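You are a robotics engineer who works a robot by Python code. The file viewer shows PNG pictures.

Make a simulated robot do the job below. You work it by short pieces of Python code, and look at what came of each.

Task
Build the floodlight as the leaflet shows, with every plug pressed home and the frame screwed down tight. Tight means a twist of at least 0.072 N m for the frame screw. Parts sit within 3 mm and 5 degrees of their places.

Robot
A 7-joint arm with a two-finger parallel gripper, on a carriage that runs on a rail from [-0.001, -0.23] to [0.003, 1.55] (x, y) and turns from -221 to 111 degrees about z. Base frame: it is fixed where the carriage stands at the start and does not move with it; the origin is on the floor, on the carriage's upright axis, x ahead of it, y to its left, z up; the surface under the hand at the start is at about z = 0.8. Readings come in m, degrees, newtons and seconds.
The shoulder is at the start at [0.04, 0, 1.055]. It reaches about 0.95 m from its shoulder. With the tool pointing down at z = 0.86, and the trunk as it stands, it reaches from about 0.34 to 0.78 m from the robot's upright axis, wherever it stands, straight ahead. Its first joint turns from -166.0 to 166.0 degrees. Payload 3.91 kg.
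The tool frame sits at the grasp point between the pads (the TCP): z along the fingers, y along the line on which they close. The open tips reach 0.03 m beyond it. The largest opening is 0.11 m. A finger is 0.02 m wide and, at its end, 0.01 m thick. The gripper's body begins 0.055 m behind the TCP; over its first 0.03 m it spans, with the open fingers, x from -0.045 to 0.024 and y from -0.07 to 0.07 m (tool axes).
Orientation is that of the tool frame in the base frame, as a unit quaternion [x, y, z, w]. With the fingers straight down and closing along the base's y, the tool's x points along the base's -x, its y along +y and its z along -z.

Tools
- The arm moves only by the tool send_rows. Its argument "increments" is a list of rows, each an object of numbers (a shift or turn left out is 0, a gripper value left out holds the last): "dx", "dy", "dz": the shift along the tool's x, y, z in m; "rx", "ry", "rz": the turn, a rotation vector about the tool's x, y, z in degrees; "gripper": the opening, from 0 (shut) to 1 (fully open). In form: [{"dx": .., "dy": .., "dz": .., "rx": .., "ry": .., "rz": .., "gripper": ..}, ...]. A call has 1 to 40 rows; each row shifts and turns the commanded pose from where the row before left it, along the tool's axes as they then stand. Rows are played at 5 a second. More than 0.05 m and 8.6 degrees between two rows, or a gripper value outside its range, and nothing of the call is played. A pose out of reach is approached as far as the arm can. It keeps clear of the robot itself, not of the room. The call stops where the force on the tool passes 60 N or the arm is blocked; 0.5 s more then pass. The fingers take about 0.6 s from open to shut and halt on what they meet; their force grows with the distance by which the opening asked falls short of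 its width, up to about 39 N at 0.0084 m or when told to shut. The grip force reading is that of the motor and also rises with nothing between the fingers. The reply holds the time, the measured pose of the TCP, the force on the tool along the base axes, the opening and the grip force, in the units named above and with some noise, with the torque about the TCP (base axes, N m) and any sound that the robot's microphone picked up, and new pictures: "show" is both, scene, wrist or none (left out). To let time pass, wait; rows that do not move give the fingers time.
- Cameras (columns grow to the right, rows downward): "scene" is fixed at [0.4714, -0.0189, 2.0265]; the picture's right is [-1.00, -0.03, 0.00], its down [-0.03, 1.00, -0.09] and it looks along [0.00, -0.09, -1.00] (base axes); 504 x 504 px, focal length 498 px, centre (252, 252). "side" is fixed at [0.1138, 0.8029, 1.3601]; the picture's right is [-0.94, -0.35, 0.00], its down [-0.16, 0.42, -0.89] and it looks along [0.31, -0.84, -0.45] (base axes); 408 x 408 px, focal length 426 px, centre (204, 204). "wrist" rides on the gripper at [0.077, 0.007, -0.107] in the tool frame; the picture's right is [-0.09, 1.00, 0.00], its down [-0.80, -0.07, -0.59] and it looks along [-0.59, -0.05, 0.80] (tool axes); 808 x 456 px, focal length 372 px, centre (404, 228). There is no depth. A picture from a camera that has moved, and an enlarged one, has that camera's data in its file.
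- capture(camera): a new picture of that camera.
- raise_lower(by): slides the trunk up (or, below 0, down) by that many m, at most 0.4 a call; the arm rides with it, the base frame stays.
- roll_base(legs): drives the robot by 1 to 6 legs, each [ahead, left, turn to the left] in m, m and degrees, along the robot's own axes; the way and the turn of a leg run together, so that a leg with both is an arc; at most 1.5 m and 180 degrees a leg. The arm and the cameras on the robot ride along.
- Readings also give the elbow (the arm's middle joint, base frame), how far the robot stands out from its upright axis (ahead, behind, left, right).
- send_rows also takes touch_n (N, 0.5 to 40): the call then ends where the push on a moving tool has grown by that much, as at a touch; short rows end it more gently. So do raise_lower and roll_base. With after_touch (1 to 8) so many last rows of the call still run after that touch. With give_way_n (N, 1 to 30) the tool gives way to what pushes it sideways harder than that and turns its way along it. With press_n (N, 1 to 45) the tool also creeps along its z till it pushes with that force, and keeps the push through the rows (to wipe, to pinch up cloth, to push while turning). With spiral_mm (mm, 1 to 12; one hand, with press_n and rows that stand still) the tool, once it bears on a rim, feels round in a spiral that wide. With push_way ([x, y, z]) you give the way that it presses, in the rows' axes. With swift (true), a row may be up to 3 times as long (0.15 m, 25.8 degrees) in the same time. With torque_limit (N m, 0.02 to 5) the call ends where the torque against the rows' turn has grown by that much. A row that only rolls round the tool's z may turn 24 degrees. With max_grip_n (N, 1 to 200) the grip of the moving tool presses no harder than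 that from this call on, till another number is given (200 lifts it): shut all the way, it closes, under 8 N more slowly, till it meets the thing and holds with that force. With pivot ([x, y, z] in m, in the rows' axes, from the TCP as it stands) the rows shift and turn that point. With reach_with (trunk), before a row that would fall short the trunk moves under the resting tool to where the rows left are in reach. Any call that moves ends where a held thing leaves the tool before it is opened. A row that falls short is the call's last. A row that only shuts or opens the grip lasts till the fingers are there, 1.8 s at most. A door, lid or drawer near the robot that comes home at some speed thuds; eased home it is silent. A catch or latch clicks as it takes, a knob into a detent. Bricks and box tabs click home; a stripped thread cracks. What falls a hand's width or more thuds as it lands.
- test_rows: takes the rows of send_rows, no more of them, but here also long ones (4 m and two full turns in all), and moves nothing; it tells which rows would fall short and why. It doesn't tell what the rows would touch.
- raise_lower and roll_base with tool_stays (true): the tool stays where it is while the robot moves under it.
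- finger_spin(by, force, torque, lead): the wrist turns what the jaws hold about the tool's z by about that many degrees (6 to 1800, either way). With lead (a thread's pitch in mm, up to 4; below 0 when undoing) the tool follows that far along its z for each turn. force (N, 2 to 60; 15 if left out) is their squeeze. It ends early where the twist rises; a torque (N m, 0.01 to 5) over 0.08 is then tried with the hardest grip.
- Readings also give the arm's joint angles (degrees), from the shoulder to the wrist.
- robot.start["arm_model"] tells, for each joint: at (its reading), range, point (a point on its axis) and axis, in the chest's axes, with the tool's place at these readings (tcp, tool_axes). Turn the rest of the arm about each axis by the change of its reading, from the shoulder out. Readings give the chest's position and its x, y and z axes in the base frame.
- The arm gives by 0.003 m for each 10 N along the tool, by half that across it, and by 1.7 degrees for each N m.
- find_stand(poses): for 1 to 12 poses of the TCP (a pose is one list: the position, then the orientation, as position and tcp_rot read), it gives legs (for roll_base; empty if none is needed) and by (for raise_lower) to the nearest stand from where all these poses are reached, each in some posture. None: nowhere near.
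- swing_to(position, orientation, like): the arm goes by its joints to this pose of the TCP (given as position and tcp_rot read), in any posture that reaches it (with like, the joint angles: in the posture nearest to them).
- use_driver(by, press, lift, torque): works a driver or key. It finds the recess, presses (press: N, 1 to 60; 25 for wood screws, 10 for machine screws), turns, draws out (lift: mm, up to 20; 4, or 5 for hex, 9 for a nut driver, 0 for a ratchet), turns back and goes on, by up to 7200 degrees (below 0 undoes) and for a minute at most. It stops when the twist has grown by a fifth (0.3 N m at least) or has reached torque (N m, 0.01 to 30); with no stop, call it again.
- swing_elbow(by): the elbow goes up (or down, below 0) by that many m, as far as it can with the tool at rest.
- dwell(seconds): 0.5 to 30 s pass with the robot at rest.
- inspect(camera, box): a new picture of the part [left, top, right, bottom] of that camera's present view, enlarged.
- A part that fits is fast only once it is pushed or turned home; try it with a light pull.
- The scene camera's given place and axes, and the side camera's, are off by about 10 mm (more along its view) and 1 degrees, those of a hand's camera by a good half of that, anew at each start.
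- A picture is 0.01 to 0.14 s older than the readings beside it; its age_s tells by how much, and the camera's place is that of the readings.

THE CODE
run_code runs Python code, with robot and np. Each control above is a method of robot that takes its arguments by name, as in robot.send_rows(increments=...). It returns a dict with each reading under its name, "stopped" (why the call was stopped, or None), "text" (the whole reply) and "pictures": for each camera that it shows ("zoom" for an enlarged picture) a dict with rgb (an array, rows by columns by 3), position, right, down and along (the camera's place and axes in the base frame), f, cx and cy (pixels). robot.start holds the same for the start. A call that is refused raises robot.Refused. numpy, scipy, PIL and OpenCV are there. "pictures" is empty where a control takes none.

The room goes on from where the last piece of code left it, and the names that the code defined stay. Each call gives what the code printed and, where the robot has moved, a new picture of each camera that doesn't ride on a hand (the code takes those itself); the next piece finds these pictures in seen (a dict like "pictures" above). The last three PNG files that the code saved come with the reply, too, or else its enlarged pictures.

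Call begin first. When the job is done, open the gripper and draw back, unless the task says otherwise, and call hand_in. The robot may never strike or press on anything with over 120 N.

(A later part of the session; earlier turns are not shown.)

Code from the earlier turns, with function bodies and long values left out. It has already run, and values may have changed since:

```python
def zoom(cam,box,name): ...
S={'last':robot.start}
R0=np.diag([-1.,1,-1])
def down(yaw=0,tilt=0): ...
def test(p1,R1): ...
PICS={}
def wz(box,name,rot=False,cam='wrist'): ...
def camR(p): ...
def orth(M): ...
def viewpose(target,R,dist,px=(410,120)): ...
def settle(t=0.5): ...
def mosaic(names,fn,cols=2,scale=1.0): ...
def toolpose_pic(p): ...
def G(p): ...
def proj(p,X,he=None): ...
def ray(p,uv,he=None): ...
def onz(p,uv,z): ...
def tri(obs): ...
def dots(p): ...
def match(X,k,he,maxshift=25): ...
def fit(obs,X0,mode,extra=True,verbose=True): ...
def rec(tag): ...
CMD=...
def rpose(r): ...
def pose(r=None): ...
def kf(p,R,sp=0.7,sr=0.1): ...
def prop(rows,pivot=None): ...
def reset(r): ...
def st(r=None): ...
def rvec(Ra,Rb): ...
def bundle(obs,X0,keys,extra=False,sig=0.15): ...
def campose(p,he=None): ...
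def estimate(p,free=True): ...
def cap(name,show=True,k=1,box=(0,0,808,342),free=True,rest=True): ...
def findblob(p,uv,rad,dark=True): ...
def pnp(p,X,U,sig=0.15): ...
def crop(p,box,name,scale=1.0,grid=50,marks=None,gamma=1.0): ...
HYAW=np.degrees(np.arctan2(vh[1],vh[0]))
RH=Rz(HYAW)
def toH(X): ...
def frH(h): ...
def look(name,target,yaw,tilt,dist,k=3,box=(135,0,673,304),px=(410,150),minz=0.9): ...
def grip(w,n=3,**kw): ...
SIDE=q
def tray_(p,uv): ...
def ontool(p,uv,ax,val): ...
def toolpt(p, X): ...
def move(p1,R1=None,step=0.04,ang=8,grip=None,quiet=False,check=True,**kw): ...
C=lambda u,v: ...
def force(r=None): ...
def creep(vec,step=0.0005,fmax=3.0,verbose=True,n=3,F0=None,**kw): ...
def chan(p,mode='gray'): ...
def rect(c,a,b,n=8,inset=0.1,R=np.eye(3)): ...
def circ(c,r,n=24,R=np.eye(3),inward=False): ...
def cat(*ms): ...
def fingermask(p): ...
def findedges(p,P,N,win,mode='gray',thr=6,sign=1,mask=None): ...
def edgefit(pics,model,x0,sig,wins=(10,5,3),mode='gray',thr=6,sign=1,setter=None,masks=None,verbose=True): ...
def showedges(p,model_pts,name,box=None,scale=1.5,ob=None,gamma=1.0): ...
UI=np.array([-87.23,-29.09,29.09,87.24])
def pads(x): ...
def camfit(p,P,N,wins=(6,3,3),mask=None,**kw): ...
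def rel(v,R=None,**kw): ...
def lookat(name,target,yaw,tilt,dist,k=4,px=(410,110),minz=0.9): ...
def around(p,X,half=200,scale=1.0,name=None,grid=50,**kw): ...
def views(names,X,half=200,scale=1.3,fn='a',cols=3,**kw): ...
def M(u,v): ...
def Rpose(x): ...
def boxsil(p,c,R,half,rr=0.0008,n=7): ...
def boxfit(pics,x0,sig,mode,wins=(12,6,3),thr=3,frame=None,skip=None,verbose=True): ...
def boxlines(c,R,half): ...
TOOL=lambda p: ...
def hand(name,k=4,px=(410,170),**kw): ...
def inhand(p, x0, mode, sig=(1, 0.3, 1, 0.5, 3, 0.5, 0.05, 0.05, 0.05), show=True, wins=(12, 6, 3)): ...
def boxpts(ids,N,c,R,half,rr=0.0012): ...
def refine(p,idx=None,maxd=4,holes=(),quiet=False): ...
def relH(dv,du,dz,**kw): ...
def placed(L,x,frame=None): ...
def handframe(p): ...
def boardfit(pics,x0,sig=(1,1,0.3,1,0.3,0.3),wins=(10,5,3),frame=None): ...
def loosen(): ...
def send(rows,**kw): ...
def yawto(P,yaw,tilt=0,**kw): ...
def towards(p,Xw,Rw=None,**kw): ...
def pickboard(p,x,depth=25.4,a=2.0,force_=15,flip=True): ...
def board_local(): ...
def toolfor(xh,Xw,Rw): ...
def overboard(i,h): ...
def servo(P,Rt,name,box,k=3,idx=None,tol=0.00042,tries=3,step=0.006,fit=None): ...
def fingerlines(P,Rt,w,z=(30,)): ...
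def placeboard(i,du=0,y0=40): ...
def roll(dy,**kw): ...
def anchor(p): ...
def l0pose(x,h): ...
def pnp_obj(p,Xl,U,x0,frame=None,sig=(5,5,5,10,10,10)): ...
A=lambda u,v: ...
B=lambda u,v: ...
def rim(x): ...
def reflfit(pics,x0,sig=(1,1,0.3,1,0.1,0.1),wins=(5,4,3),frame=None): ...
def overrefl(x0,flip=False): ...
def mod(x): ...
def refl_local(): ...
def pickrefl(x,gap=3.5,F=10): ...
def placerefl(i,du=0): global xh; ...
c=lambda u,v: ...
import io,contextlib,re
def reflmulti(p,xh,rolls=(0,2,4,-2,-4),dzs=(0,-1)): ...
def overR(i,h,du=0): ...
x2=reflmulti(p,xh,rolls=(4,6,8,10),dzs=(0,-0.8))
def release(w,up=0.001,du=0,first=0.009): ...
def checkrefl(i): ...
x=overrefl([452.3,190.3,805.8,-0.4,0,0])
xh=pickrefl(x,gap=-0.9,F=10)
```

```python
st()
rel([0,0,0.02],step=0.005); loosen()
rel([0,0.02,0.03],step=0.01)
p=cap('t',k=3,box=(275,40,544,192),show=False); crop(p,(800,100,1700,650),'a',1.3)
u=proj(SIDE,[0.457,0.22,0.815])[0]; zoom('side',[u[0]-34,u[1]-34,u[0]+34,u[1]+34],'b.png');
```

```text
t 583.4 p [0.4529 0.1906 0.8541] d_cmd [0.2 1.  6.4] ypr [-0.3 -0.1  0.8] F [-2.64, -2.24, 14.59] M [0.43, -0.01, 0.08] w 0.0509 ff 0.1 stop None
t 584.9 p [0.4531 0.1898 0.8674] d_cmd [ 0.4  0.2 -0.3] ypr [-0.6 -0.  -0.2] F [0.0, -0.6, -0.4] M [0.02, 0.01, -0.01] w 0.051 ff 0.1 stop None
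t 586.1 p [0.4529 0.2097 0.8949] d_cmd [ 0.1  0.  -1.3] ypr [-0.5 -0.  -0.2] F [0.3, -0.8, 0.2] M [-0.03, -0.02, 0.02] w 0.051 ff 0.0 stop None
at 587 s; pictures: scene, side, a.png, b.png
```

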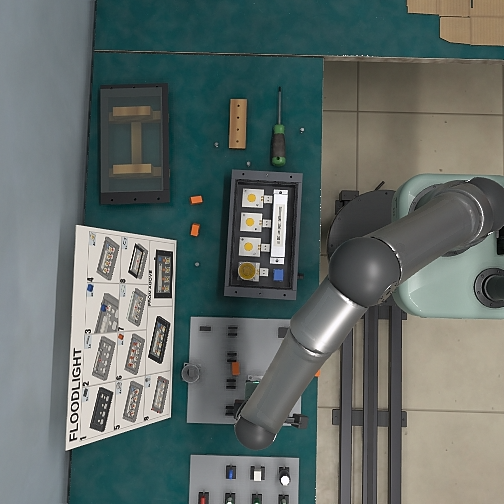

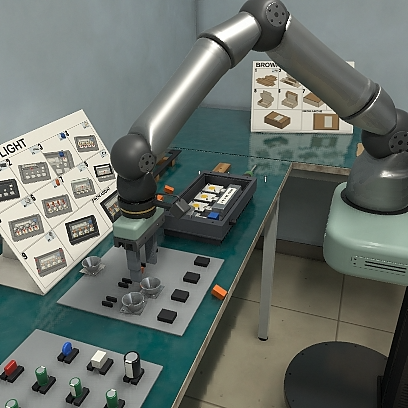

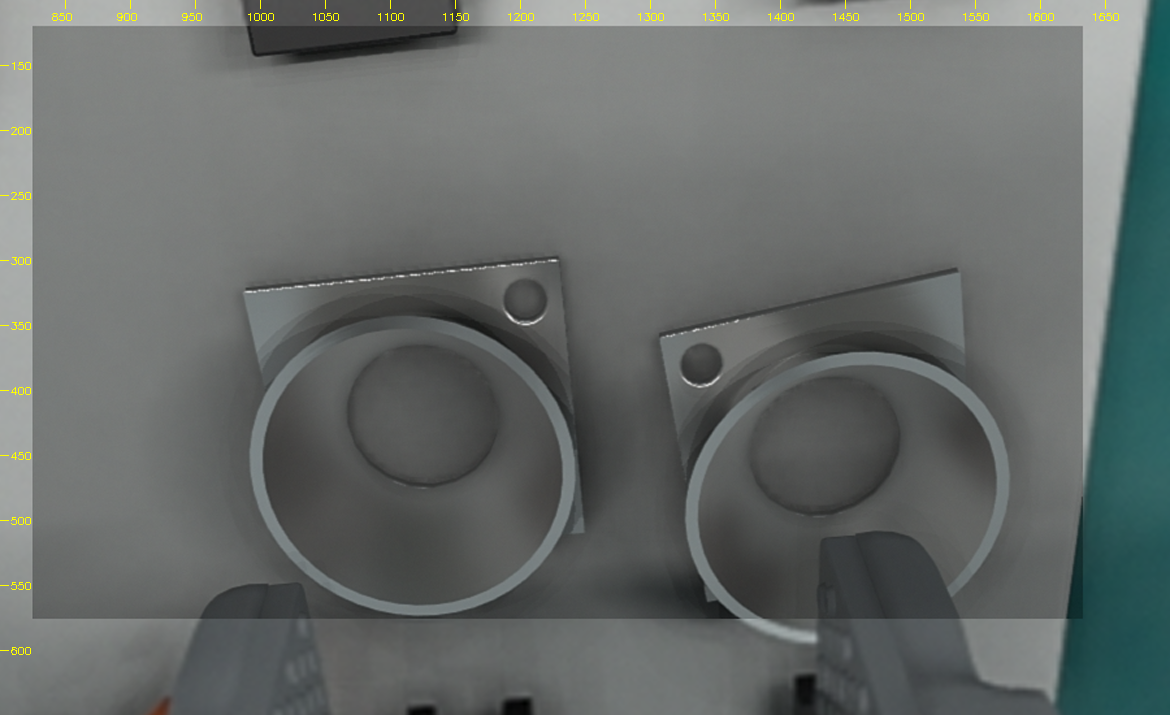

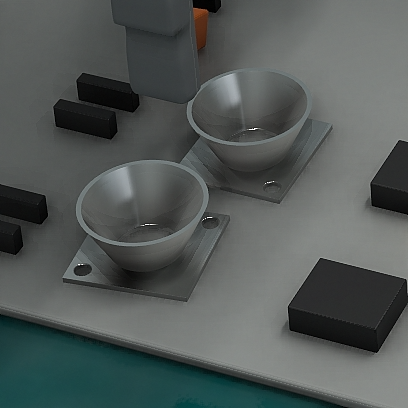

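```python
def overrefl(x0,w=0.049):
    x0=np.array(x0,float); Rt=Rpose(x0)@R0; P=x0[:3]/1000+Rpose(x0)@[0,0,0.034]
    yawto(P+[0,0,0.06],x0[3],grip=w/0.11,quiet=True)
    move(P+Rpose(x0)@[0,0,0.022],Rt,step=0.015,quiet=True); st(grip(w,n=2))
    p=hand('Rg0',k=3,px=(410,160)); x=reflfit([p],x0,wins=(9,5,3))
    U=np.vstack([placed(S['RLv'],x)[0]]+[np.linspace(l[i],l[i+1],8) for l in fingerlines(x[:3]/1000+Rpose(x)@[0,0,0.030],Rt,w*1000) for i in range(4)])
    showedges(p,U,'a',scale=1.6,gamma=0.8); return x
def pickrefl(x,gap=-0.9,F=10):
    Rb=Rpose(x); Rt=Rb@R0; P=x[:3]/1000+Rb@[0,0,0.030+gap/1000]
    towards('Rg0',P+Rb@[0,0,0.022],Rt,step=0.006,quiet=True)
    hit,_=creep(Rb@[0,0,-0.020],0.002,2.2,F0=np.zeros(3))
    if hit: raise Exception('touched')
    hit,_=creep(Rb@[0,0,-0.002],0.001,1.2,F0=np.zeros(3))
    if hit: rel([0,0,0.0008],quiet=True)
    st(grip(0.0,n=8,max_grip_n=F))
    rel([0,0,0.012],step=0.004); rel([0,0,0.02],step=0.01)
    p=hand('Rg1',k=3,px=(410,210))
    xh=reflfit([p],[0,0,-30-gap,0,0,0],(1,0.5,1,2,2,1),wins=(9,5,3),frame=handframe(p))
    showedges(p,placed(S['RLv'],xh,handframe(p))[0],'b',scale=1.6,gamma=0.8); return xh
S['yaw']=0
x=overrefl([462.8,247.2,806,-83.2,0,0])
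```

```text
t 591.4 p [0.4651 0.2486 0.8643] d_cmd [1.9 1.2 2. ] ypr [-83.4   0.   -0.2] F [0.08, 0.0, -0.1] M [0.02, 0.0, 0.0] w 0.0497 ff 0.1 stop None
edgefit n 34 of 83 inl 15 med|r| 1.31 x [462.992 246.753 805.98  -81.034  -0.001   0.001]
at 592 s; pictures: scene, side, a.png
```

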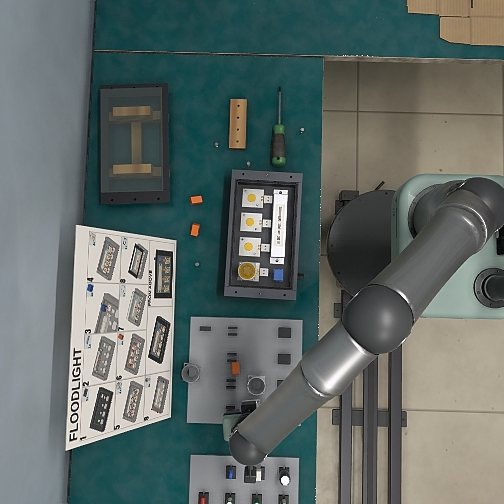

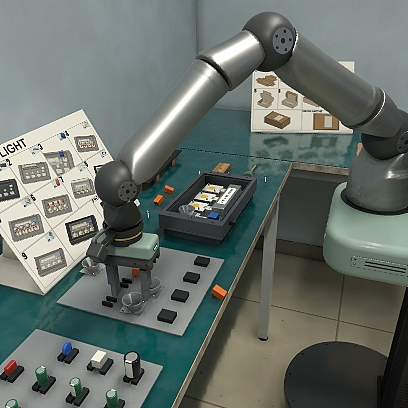

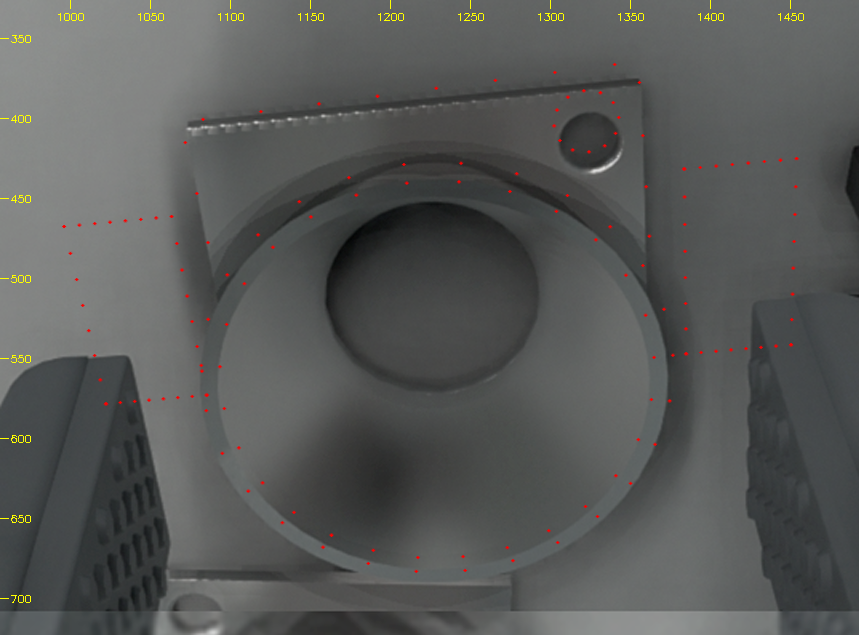

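```python
def best_of(fn,starts):
    best=None
    for x0 in starts:
        b=io.StringIO()
        with contextlib.redirect_stdout(b): x=fn(np.array(x0,float))
        n=int(re.findall(r'inl (\d+)',b.getvalue())[-1])
        if best is None or n>best[0]: best=(n,x,S.get('RLv'),b.getvalue())
    S['RLv']=best[2]; print(best[3],end=''); return best[1]
def reflworld(p,x0,sig=(1,1,0.5,1,0.1,0.1)):
    return best_of(lambda x:reflfit([p],x,sig,wins=(6,4,3)),[np.array(x0)+[a,b,0,0,0,0] for a in(0,-1.4,1.4) for b in(0,-1.4,1.4)])
def overrefl(x0,w=0.049,sig=(1,1,0.5,1,0.1,0.1)):
    x0=np.array(x0,float); Rt=Rpose(x0)@R0; P=x0[:3]/1000+Rpose(x0)@[0,0,0.034]
    yawto(P+[0,0,0.06],x0[3],grip=w/0.11,quiet=True)
    move(P+Rpose(x0)@[0,0,0.022],Rt,step=0.015,quiet=True); st(grip(w,n=2))
    p=hand('Rg0',k=3,px=(410,165)); x=reflworld(p,x0,sig)
    U=np.vstack([placed(S['RLv'],x)[0]]+[np.linspace(l[i],l[i+1],8) for l in fingerlines(x[:3]/1000+Rpose(x)@[0,0,0.030],Rt,w*1000) for i in range(4)])
    showedges(p,U,'a',scale=1.6,gamma=0.8); return x
x=reflworld('Rg0',[462.8,247.2,806,-83.2,0,0]); print(PICS['Rg0']['est'][0],CMD['p'])
showedges('Rg0',placed(S['RLv'],x)[0],'a',scale=1.6,gamma=0.8);
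```

```text
edgefit n 73 of 83 inl 64 med|r| 0.2 x [462.714 245.136 805.595 -83.3     0.008  -0.009]
[0.4639 0.2479 0.8634] [0.4636 0.2477 0.8629]
at 592 s; pictures: a.png
```

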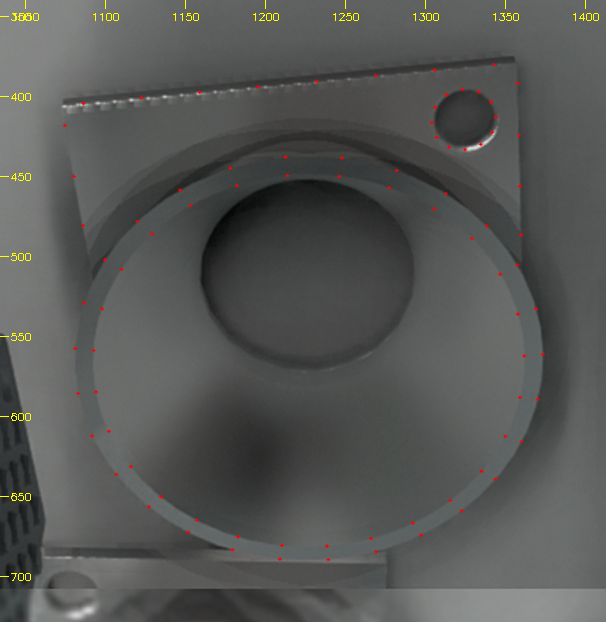

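```python
xh=pickrefl(x,gap=-0.7)
```

```text
cmd [462.5 245.1 836.7] read [462.7 245.9 837.8] F [ 0.1  0.2 -0.3] M [-0.01, 0.02, 0.01] w 0.0497 
  cmd [462.5 245.1 834.7] read [461.9 244.6 835.7] F [-0.2 -0.3  0.1] M [0.02, 0.0, 0.0] w 0.0497 
t 606.5 p [0.4619 0.2447 0.8358] d_cmd [-0.6 -0.4  1.1] ypr [-83.4   0.    0. ] F [0.06, 0.04, -0.04] M [0.03, 0.03, 0.0] w 0.0414 ff 10.3 stop None
t 607.6 p [0.4621 0.2452 0.8468] d_cmd [-0.3  0.1  0.1] ypr [-83.4  -0.2  -0.2] F [0.0, 0.5, 0.2] M [-0.01, 0.02, 0.0] w 0.0414 ff 11.0 stop None
t 608.6 p [0.4614 0.2459 0.8658] d_cmd [-0.9  0.7 -0.8] ypr [-83.4  -0.1  -0.1] F [0.1, -0.1, 0.7] M [-0.02, -0.02, -0.01] w 0.0414 ff 10.6 stop None
edgefit n 58 of 84 inl 54 med|r| 0.28 x [  0.558  -0.067 -29.591   0.057  -0.357   0.017]
at 609 s; pictures: scene, side, b.png
```

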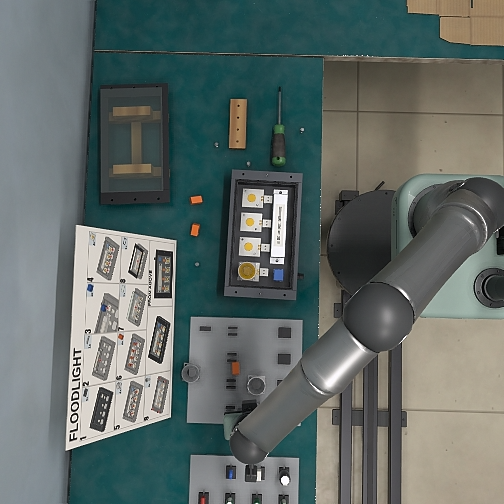

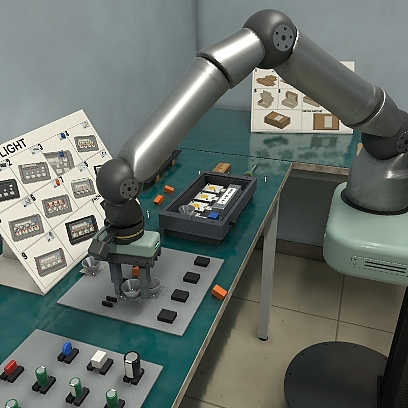

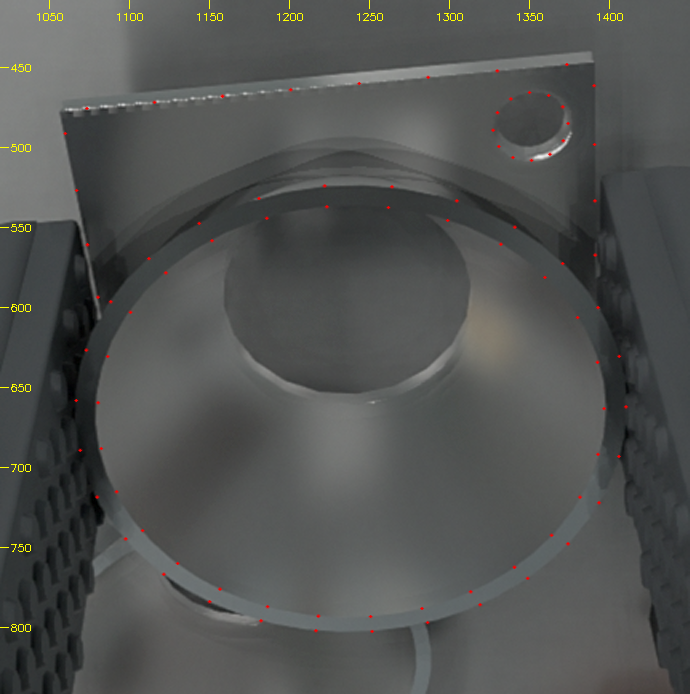

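```python
def placerefl(i,du=0):
    global xh
    rel([0,0,0.93-CMD['p'][2]],step=0.015,quiet=True)
    P,Rt=overR(i,65); yawto(P,HYAW,step=0.025,ang=6,quiet=True)
    P,Rt=overR(i,30,du); move(P,Rt,step=0.012,quiet=True)
    p=cap('Rp0',k=3,box=(275,0,544,304),show=False); refine(p,range(8)); S['off']=p['est'][0]-CMD['p']
    x2=reflmulti(p,xh,rolls=(0,2,-2),dzs=(0,))
    if np.abs(x2-xh).max()>1.5: showedges(p,placed(S['RLv'],x2,handframe(p))[0],'a',scale=1.8,gamma=0.8); raise Exception('moved in hand?')
    xh=(xh+x2)/2; xh[4:]=0
    P,Rt=overR(i,9,du); p=servo(P,Rt,'Rp1',(275,50,544,202),idx=range(8),tol=0.0006)
    hit,out=creep([0,0,-0.012],0.001,1.6); top=toH(CMD['p']+S['off'])[2]+xh[2]; print('plate top at',top)
    p=hand('Rp2',k=3,px=(410,200),free=False)
    mosaic([crop(n,(850,180,1650,850),None,gamma=0.8) for n in('Rp1','Rp2')],'a.png')
    return top
top=placerefl(0,0.4)
if top<837.6: release(0.0452,up=0.0008,du=0.3,first=0.021); checkrefl(0)
```

```text
pnp n 6 shift [-0.4  -0.2   0.24] [0.04 0.02 0.02] px 0.09
   at H [ 38.4  -87.31 897.09] cmd [ 39.17 -86.9  896.61] rot err [ 0.01 -0.05  0.05]
edgefit n 65 of 84 inl 55 med|r| 0.31 x [  0.404  -0.091 -29.426  -0.191  -0.209  -0.006]
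pnp n 6 shift [ 0.12 -0.64 -0.36] [ 0.02 -0.01 -0.01] px 0.13
   err H [ 0.8  -0.57 -0.65] off [ 0.03 -0.85 -0.24] rot [ 0.01 -0.07 -0.06]
pnp n 5 shift [-0.21 -0.37 -0.17] [ 0.02 -0.   -0.02] px 0.12
   err H [-0.25  0.46  0.09] off [-0.2  -0.38 -0.15] rot [ 0.01 -0.13 -0.07]
  cmd [ 474.8 -250.2  870.6] read [ 476.1 -249.5  871.9] F [-0.6 -0.2 -0.3] M [0.03, -0.04, -0.03] w 0.0414 
  cmd [ 474.9 -250.2  864.6] read [ 475.8 -249.6  866.4] F [-0.6  0.2  2.4] M [-0.03, 0.05, -0.04] w 0.0414 
plate top at 834.9059254995383
t 632.5 p [ 0.4758 -0.2492  0.8665] d_cmd [0.9 0.7 1.1] ypr [-2.1 -0.1 -0.1] F [-0.02, -0.02, 0.31] M [-0.01, 0.01, 0.02] w 0.0458 ff 0.2 stop None
  cmd [ 475.  -249.8  886.4] read [ 476.2 -248.7  886.8] F [ 0.3 -0.2  0.1] M [0.02, 0.0, 0.01] w 0.0458 
t 640.8 p [ 0.4755 -0.2497  0.9413] d_cmd [ 0.4  0.1 -0.1] ypr [-1.9 -0.1  0. ] F [-0.2, -0.5, -0.1] M [0.01, 0.01, -0.02] w 0.0458 ff 0.1 stop None
pnp n 6 shift [-0.18 -0.2   0.4 ] [ 0.04  0.02 -0.02] px 0.07
   at H [ 39.8  -85.73 941.98] cmd [ 39.91 -85.53 941.52] rot err [-0.03 -0.01 -0.06]
edgefit n 80 of 83 inl 72 med|r| 0.31 x [ 475.277 -251.623  836.574   -1.606    0.093    0.491]
reflector at [ 40.0372 -87.325  836.574 ] 0.4547957851900115 [0.0933 0.4911]
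at 641 s; pictures: scene, side, a.png, b.png
```

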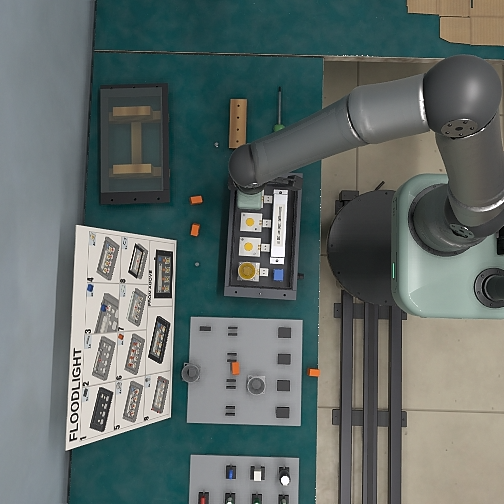

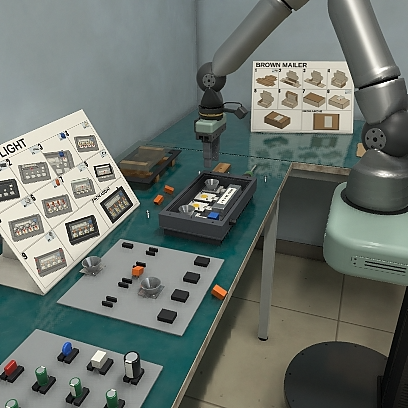

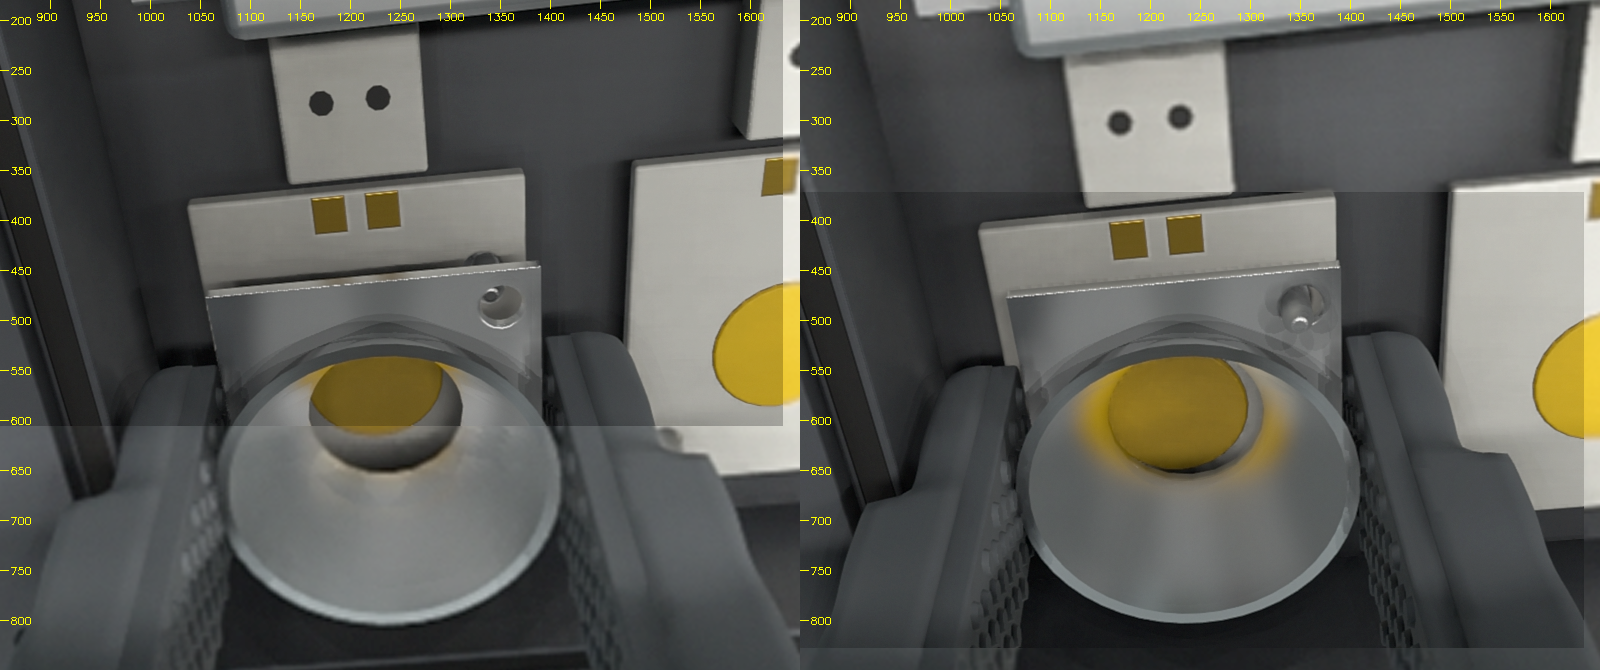

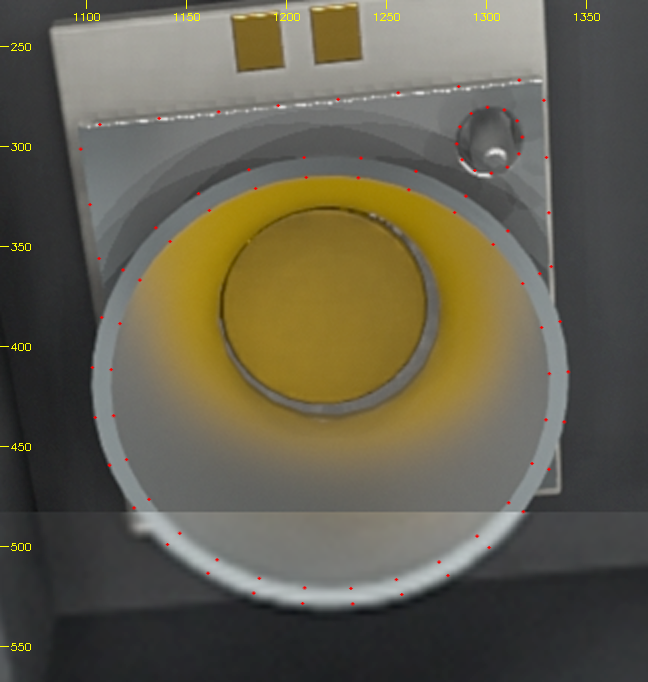

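```python
x=overrefl([452.5,189.8,806,-0.3,0,0])
assert np.linalg.norm(x[:3]-[452.5,189.8,806])<3
xh=pickrefl(x,gap=-0.7)
assert abs(xh[2]+29.5)<1.5 and np.abs(xh[3:]).max()<2
top=placerefl(1,0)
if top<837.6: release(0.0455,up=0.0008,first=0.021); checkrefl(1)
```

```text
t 645.9 p [0.452  0.1899 0.8629] d_cmd [-0.5  0.1  0.8] ypr [-0.3 -0.1  0. ] F [-0.16, -0.25, 0.13] M [0.02, -0.01, 0.02] w 0.0483 ff 0.0 stop None
edgefit n 82 of 84 inl 78 med|r| 0.19 x [453.056 189.279 805.57   -0.236   0.037  -0.015]
  cmd [453.3 189.4 852.7] read [452.5 189.1 852.9] F [-0.2  0.6  0.2] M [0.01, -0.05, 0.0] w 0.0483 
  cmd [453.2 189.5 836.7] read [452.8 190.2 836.8] F [-0.2  0.  -0.2] M [0.04, -0.01, -0.01] w 0.0483 
  cmd [453.2 189.5 834.7] read [452.5 190.2 835. ] F [ 0.  -0.4  0. ] M [0.04, 0.0, -0.04] w 0.0483 
t 660.4 p [0.4525 0.1902 0.8351] d_cmd [-0.7  0.7  0.4] ypr [-0.3  0.2  0.1] F [0.03, 0.04, 0.05] M [0.01, -0.03, 0.0] w 0.0417 ff 8.6 stop None
t 661.6 p [0.4527 0.1902 0.8473] d_cmd [-0.5  0.7  0.6] ypr [-0.3  0.2  0.1] F [0.1, 0.1, 0.3] M [-0.01, 0.02, 0.05] w 0.0417 ff 8.4 stop None
t 662.6 p [0.4525 0.1901 0.8678] d_cmd [-0.6  0.5  1. ] ypr [-0.3  0.1  0.1] F [-0.2, -0.3, 0.3] M [0.03, 0.02, -0.02] w 0.0417 ff 7.9 stop None
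edgefit n 62 of 84 inl 54 med|r| 0.28 x [  0.314  -0.076 -29.58   -0.394  -0.619  -0.059]
pnp n 8 shift [ 0.   -0.71 -0.25] [-0.01 -0.01 -0.  ] px 0.32
   at H [ 40.27 -29.43 896.27] cmd [ 39.96 -28.88 896.43] rot err [-0.05 -0.02  0.01]
edgefit n 65 of 84 inl 58 med|r| 0.25 x [  0.002  -0.056 -29.272  -0.639  -0.311   0.   ]
pnp n 8 shift [ 0.29 -0.68 -0.65] [ 0.07 -0.02  0.  ] px 0.11
   err H [ 0.3  -0.42 -0.83] off [ 0.47 -0.85 -0.85] rot [-0.    0.02 -0.08]
  cmd [ 477.1 -193.   866.2] read [ 476.9 -192.7  865.8] F [-0.6  0.2  0.8] M [0.02, 0.0, 0.01] w 0.0417 
  cmd [ 477.1 -193.   865.2] read [ 476.9 -192.7  865.8] F [-0.2 -0.1  2.9] M [0.01, 0.02, 0.0] w 0.0417 
plate top at 834.9632241939141
t 683.1 p [ 0.4769 -0.1927  0.8659] d_cmd [-0.2  0.3 -0.1] ypr [-1.7  0.1 -0. ] F [-0.14, 0.03, 0.25] M [0.02, -0.01, 0.01] w 0.0455 ff 0.1 stop None
  cmd [ 477.1 -193.   869. ] read [ 476.7 -193.1  869.5] F [-0.2  0.2  0.7] M [0.02, -0.01, 0.03] w 0.0455 
  cmd [ 477.1 -192.9  887.1] read [ 477.8 -192.5  886.9] F [0.1 0.2 0. ] M [-0.02, 0.0, 0.0] w 0.0455 
t 691.4 p [ 0.4761 -0.1928  0.9421] d_cmd [-0.9  0.1  0.1] ypr [-1.7  0.   0. ] F [-0.3, -0.1, -0.6] M [-0.01, 0.0, -0.02] w 0.0455 ff 0.1 stop None
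pnp n 8 shift [-0.01 -0.56 -0.02] [-0.01 -0.    0.03] px 0.06
   at H [ 39.4  -29.   941.77] cmd [ 39.48 -28.5  941.91] rot err [ 0.02 -0.01 -0.04]
edgefit n 80 of 82 inl 68 med|r| 0.4 x [ 477.085 -192.646  836.538   -1.643    0.268    0.417]
reflector at [ 39.7231 -28.3215 836.5381] 0.41747428900561956 [0.268  0.4173]
at 692 s; pictures: scene, side, a.png, b.png
```

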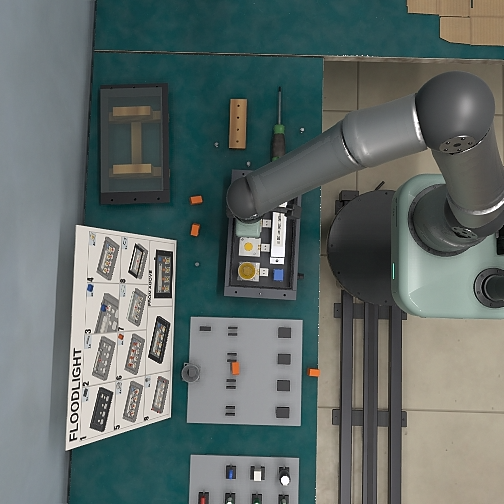

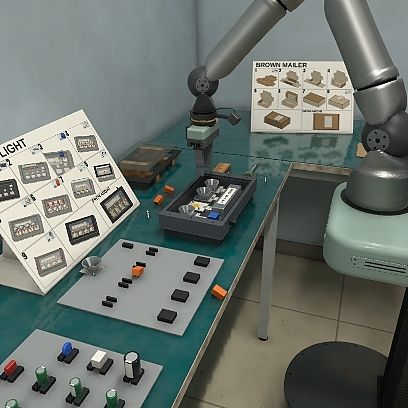

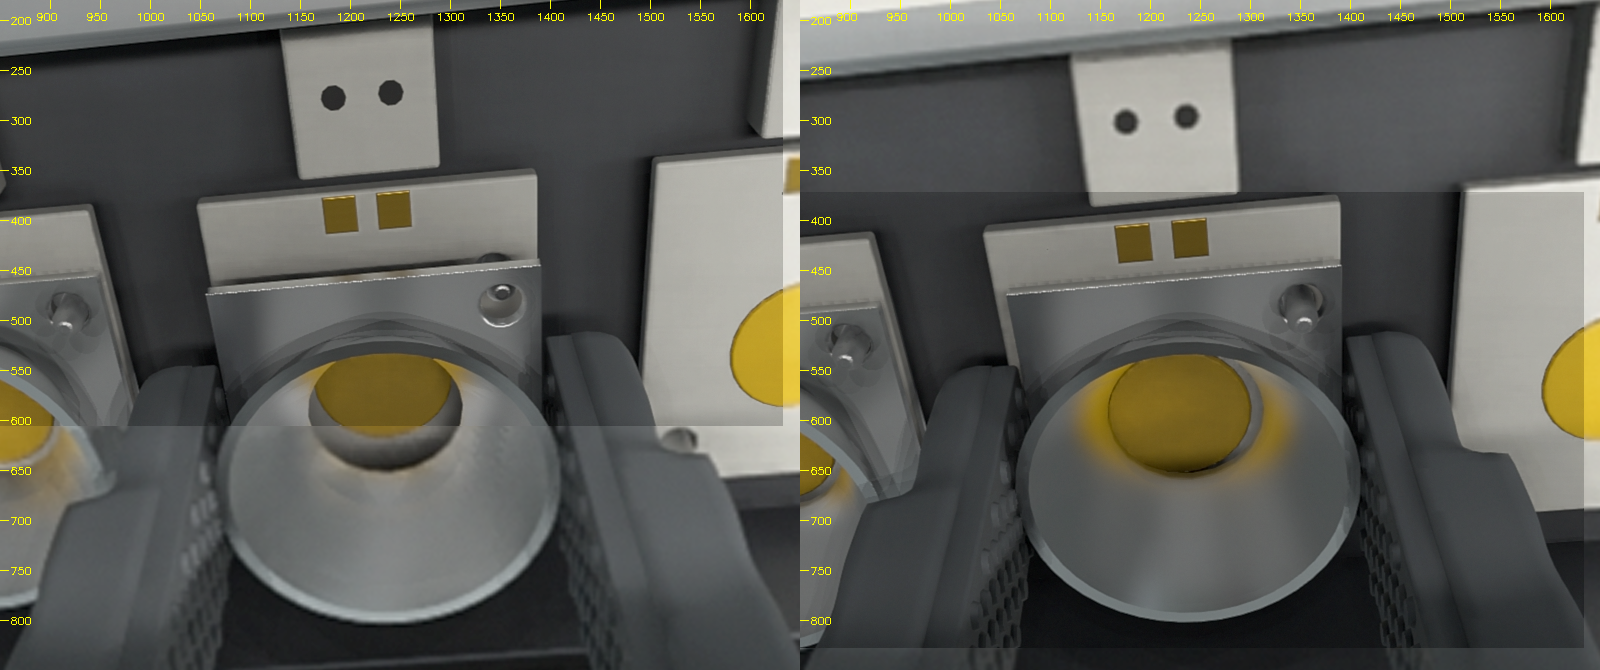

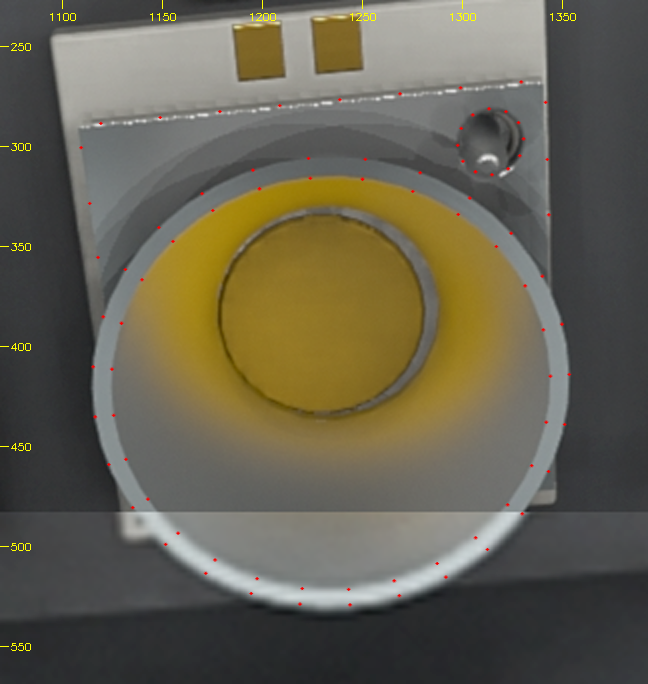

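```python
x=overrefl([609.6,165.0,805.5,-3.1,0,0],sig=(1,1,0.7,1,0.5,0.5)); print(S['last']['joint angles'])
```

```text
t 695.9 p [0.6095 0.1654 0.8619] d_cmd [-0.1  0.4  0.4] ypr [-2.9 -0.1  0.3] F [-0.25, -0.07, -0.1] M [-0.01, 0.02, 0.01] w 0.0486 ff 0.0 stop None
edgefit n 81 of 84 inl 75 med|r| 0.18 x [607.958 165.74  805.191  -3.459  -0.012  -0.109]
[-20.1, 62.0, 26.1, 60.7, -25.9, 62.2, 48.5]
at 696 s; pictures: scene, side, a.png
```

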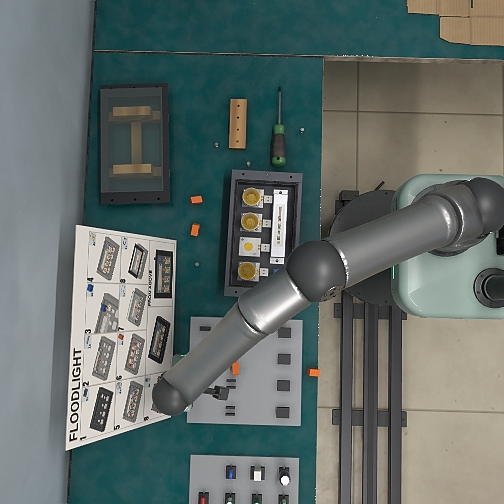

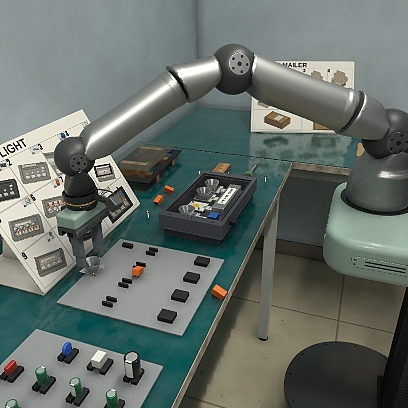

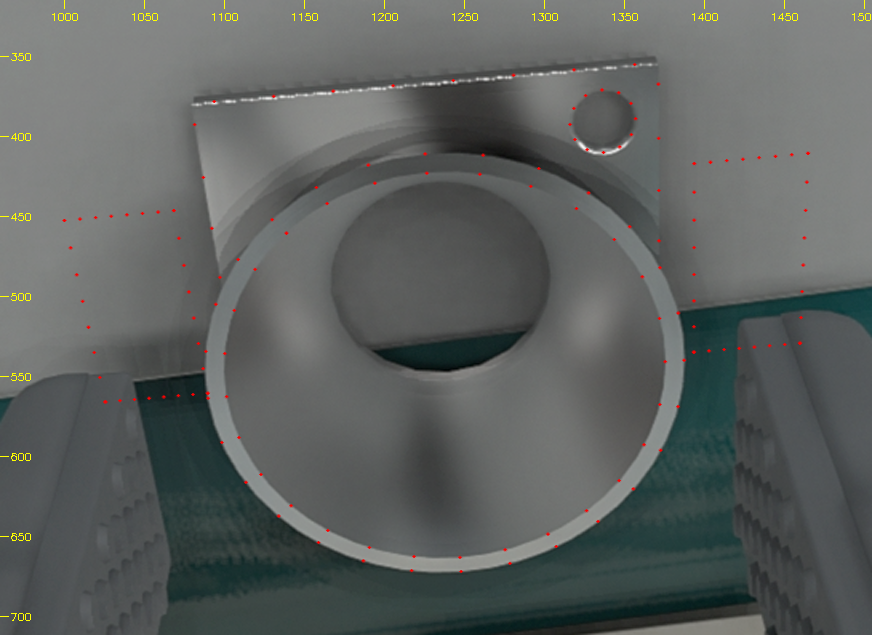

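```python
x[4:]=0
xh=pickrefl(x,gap=-0.7)
assert abs(xh[2]+29.5)<1.5 and np.abs(xh[3:]).max()<2
top=placerefl(2,0)
if top<837.6: release(0.0455,up=0.0008,first=0.021); checkrefl(2)
```

```text
cmd [607.9 165.8 836.6] read [606.1 165.1 836.6] F [ 0.1 -0.2 -0. ] M [-0.03, 0.01, -0.01] w 0.0486 
  cmd [607.9 165.8 834.6] read [607.3 166.6 833.8] F [0.3 0.3 0. ] M [0.03, -0.06, -0.01] w 0.0486 
t 710.2 p [0.6073 0.1664 0.8339] d_cmd [-0.6  0.6 -0.7] ypr [-3.3 -0.  -0.1] F [0.04, 0.01, -0.11] M [0.03, -0.03, -0.01] w 0.0416 ff 8.4 stop None
t 711.4 p [0.6074 0.1659 0.847 ] d_cmd [-0.4  0.1  0.4] ypr [-3.3 -0.  -0.1] F [-0.1, -0.5, 0.1] M [-0.03, -0.01, 0.06] w 0.0416 ff 7.8 stop None
t 712.3 p [0.6085 0.1666 0.8665] d_cmd [ 0.6  0.7 -0.1] ypr [-3.3 -0.1 -0.1] F [0.3, -1.0, 1.0] M [0.0, 0.05, 0.05] w 0.0416 ff 8.3 stop None
edgefit n 60 of 84 inl 53 med|r| 0.25 x [  0.539  -0.055 -29.814  -0.165  -0.29    0.074]
pnp n 8 shift [-0.15  0.02 -0.14] [0.09 0.   0.02] px 0.41
   at H [ 39.53  28.94 896.69] cmd [ 39.65  29.07 896.7 ] rot err [ 0.06 -0.22  0.11]
edgefit n 64 of 84 inl 57 med|r| 0.32 x [  0.297  -0.088 -29.565  -0.405  -0.116   0.004]
pnp n 8 shift [ 0.23 -0.33  0.07] [ 0.08 -0.01 -0.04] px 0.08
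   err H [-0.02 -0.36 -0.06] off [-0.01 -0.45 -0.01] rot [ 0.06 -0.27  0.02]
  cmd [ 479.  -135.1  870.4] read [ 479.6 -134.9  870.1] F [ 0.8 -0.2  0.4] M [-0.02, -0.01, -0.05] w 0.0416 
  cmd [ 479.  -135.1  869.4] read [ 479.3 -135.4  869.6] F [ 0.7 -0.3  0.1] M [0.02, -0.04, -0.03] w 0.0416 
  cmd [ 479.  -135.2  867.4] read [ 478.1 -135.9  867.5] F [ 0.6 -0.2  0.3] M [0.01, -0.02, 0.02] w 0.0416 
  cmd [ 479.  -135.2  865.4] read [ 479.5 -136.2  866.3] F [0.7 0.4 2.2] M [-0.05, 0.1, 0.0] w 0.0416 
plate top at 835.7403926725733
t 732.8 p [ 0.4795 -0.1362  0.8663] d_cmd [ 0.5 -1.   0.1] ypr [-1.7 -0.3 -0.1] F [0.27, -0.18, -0.13] M [-0.01, -0.02, 0.01] w 0.0456 ff 0.0 stop None
  cmd [ 478.9 -135.1  887.3] read [ 478.8 -135.4  887.2] F [-0.2  0.2 -0. ] M [-0.02, 0.02, 0.01] w 0.0456 
t 741.2 p [ 0.4793 -0.1339  0.9416] d_cmd [ 0.3  0.9 -0.6] ypr [-1.7 -0.5 -0.1] F [-0.7, 0.1, 0.2] M [0.0, 0.0, -0.01] w 0.0456 ff 0.0 stop None
pnp n 8 shift [ 0.08 -0.28  0.32] [ 0.02 -0.   -0.  ] px 0.07
   at H [ 39.27  29.59 942.42] cmd [ 39.35  29.72 942.15] rot err [ 0.01 -0.11  0.  ]
edgefit n 80 of 83 inl 66 med|r| 0.36 x [ 479.166 -135.67   836.527   -1.65     0.053    0.199]
reflector at [ 39.7533  28.6927 836.5275] 0.4109919172385559 [0.0533 0.1987]
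at 742 s; pictures: scene, side, a.png, b.png
```

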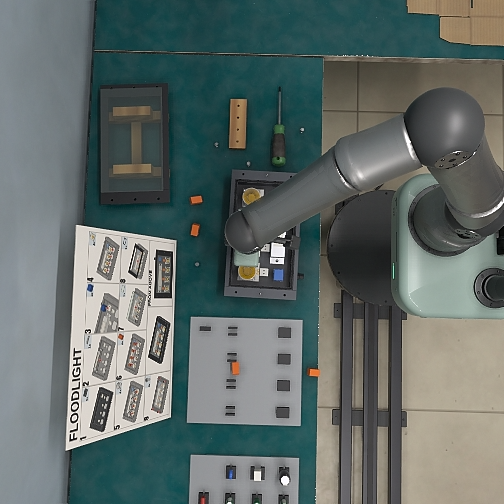

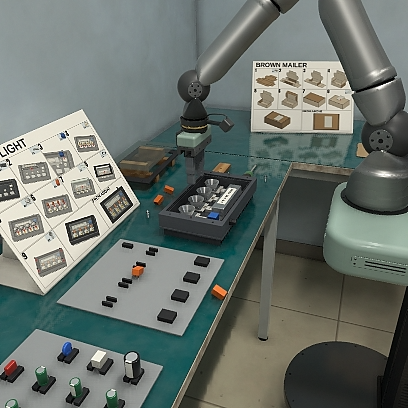

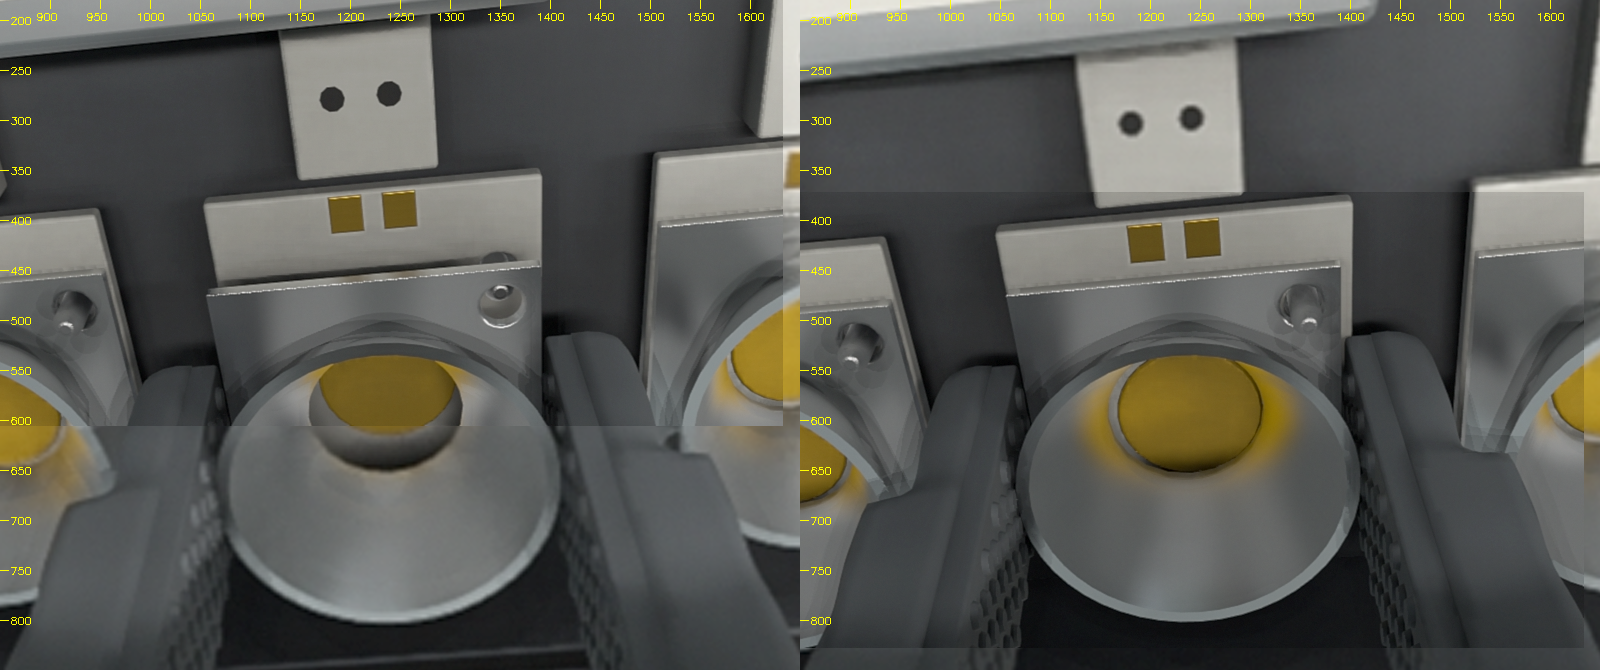

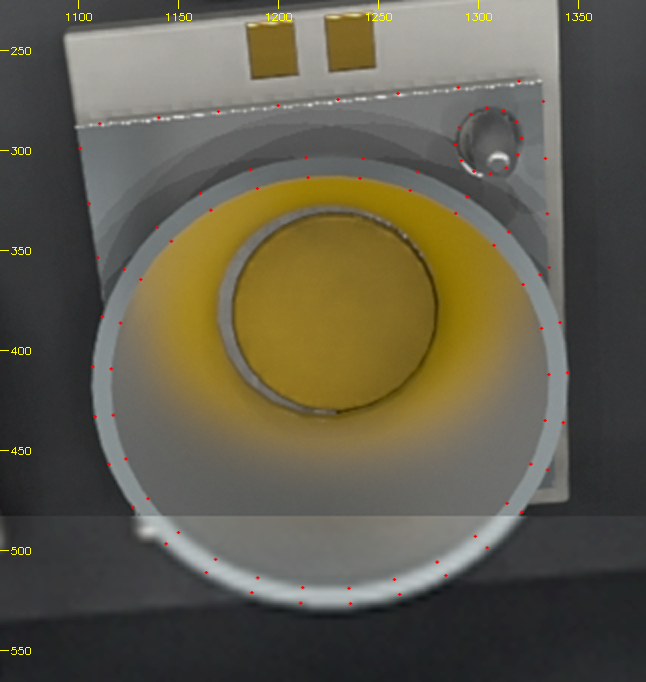

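```python
grip(0.11,max_grip_n=39)
t3=onz('P1',(1140,500),0.815); t4=onz('P1',(897,522),0.815); print(t3,t4)
tm=(t3+t4)/2
look('O1',tm,0,-15,0.25,k=4,box=(309,53,511,167),px=(410,110))
look('O2',tm,0,25,0.28,k=4,box=(309,113,511,227),px=(410,170))
look('O3',t3,90,15,0.25,k=4,box=(309,30,511,258),px=(410,170)); S['yaw']=90
views(['O1','O2','O3','O1','O2','O3'],[t3,t3,t3,t4,t4,t4],half=160,scale=1.6);
```

```text
[ 0.6101 -0.176   0.815 ] [ 0.6101 -0.2479  0.815 ]
O1 [ 0.645 -0.212  0.946] [15.0, 53.6, 27.2, 64.8, -20.3, 81.5, 10.9]
O2 [ 0.503 -0.208  0.928] [15.4, 19.8, 15.8, 129.6, -35.2, 7.7, 32.2]
O3 [ 0.607 -0.241  0.923] [47.9, 59.8, 64.6, 89.2, -41.9, 62.3, -68.4]
at 750 s; pictures: scene, side, a.png
```

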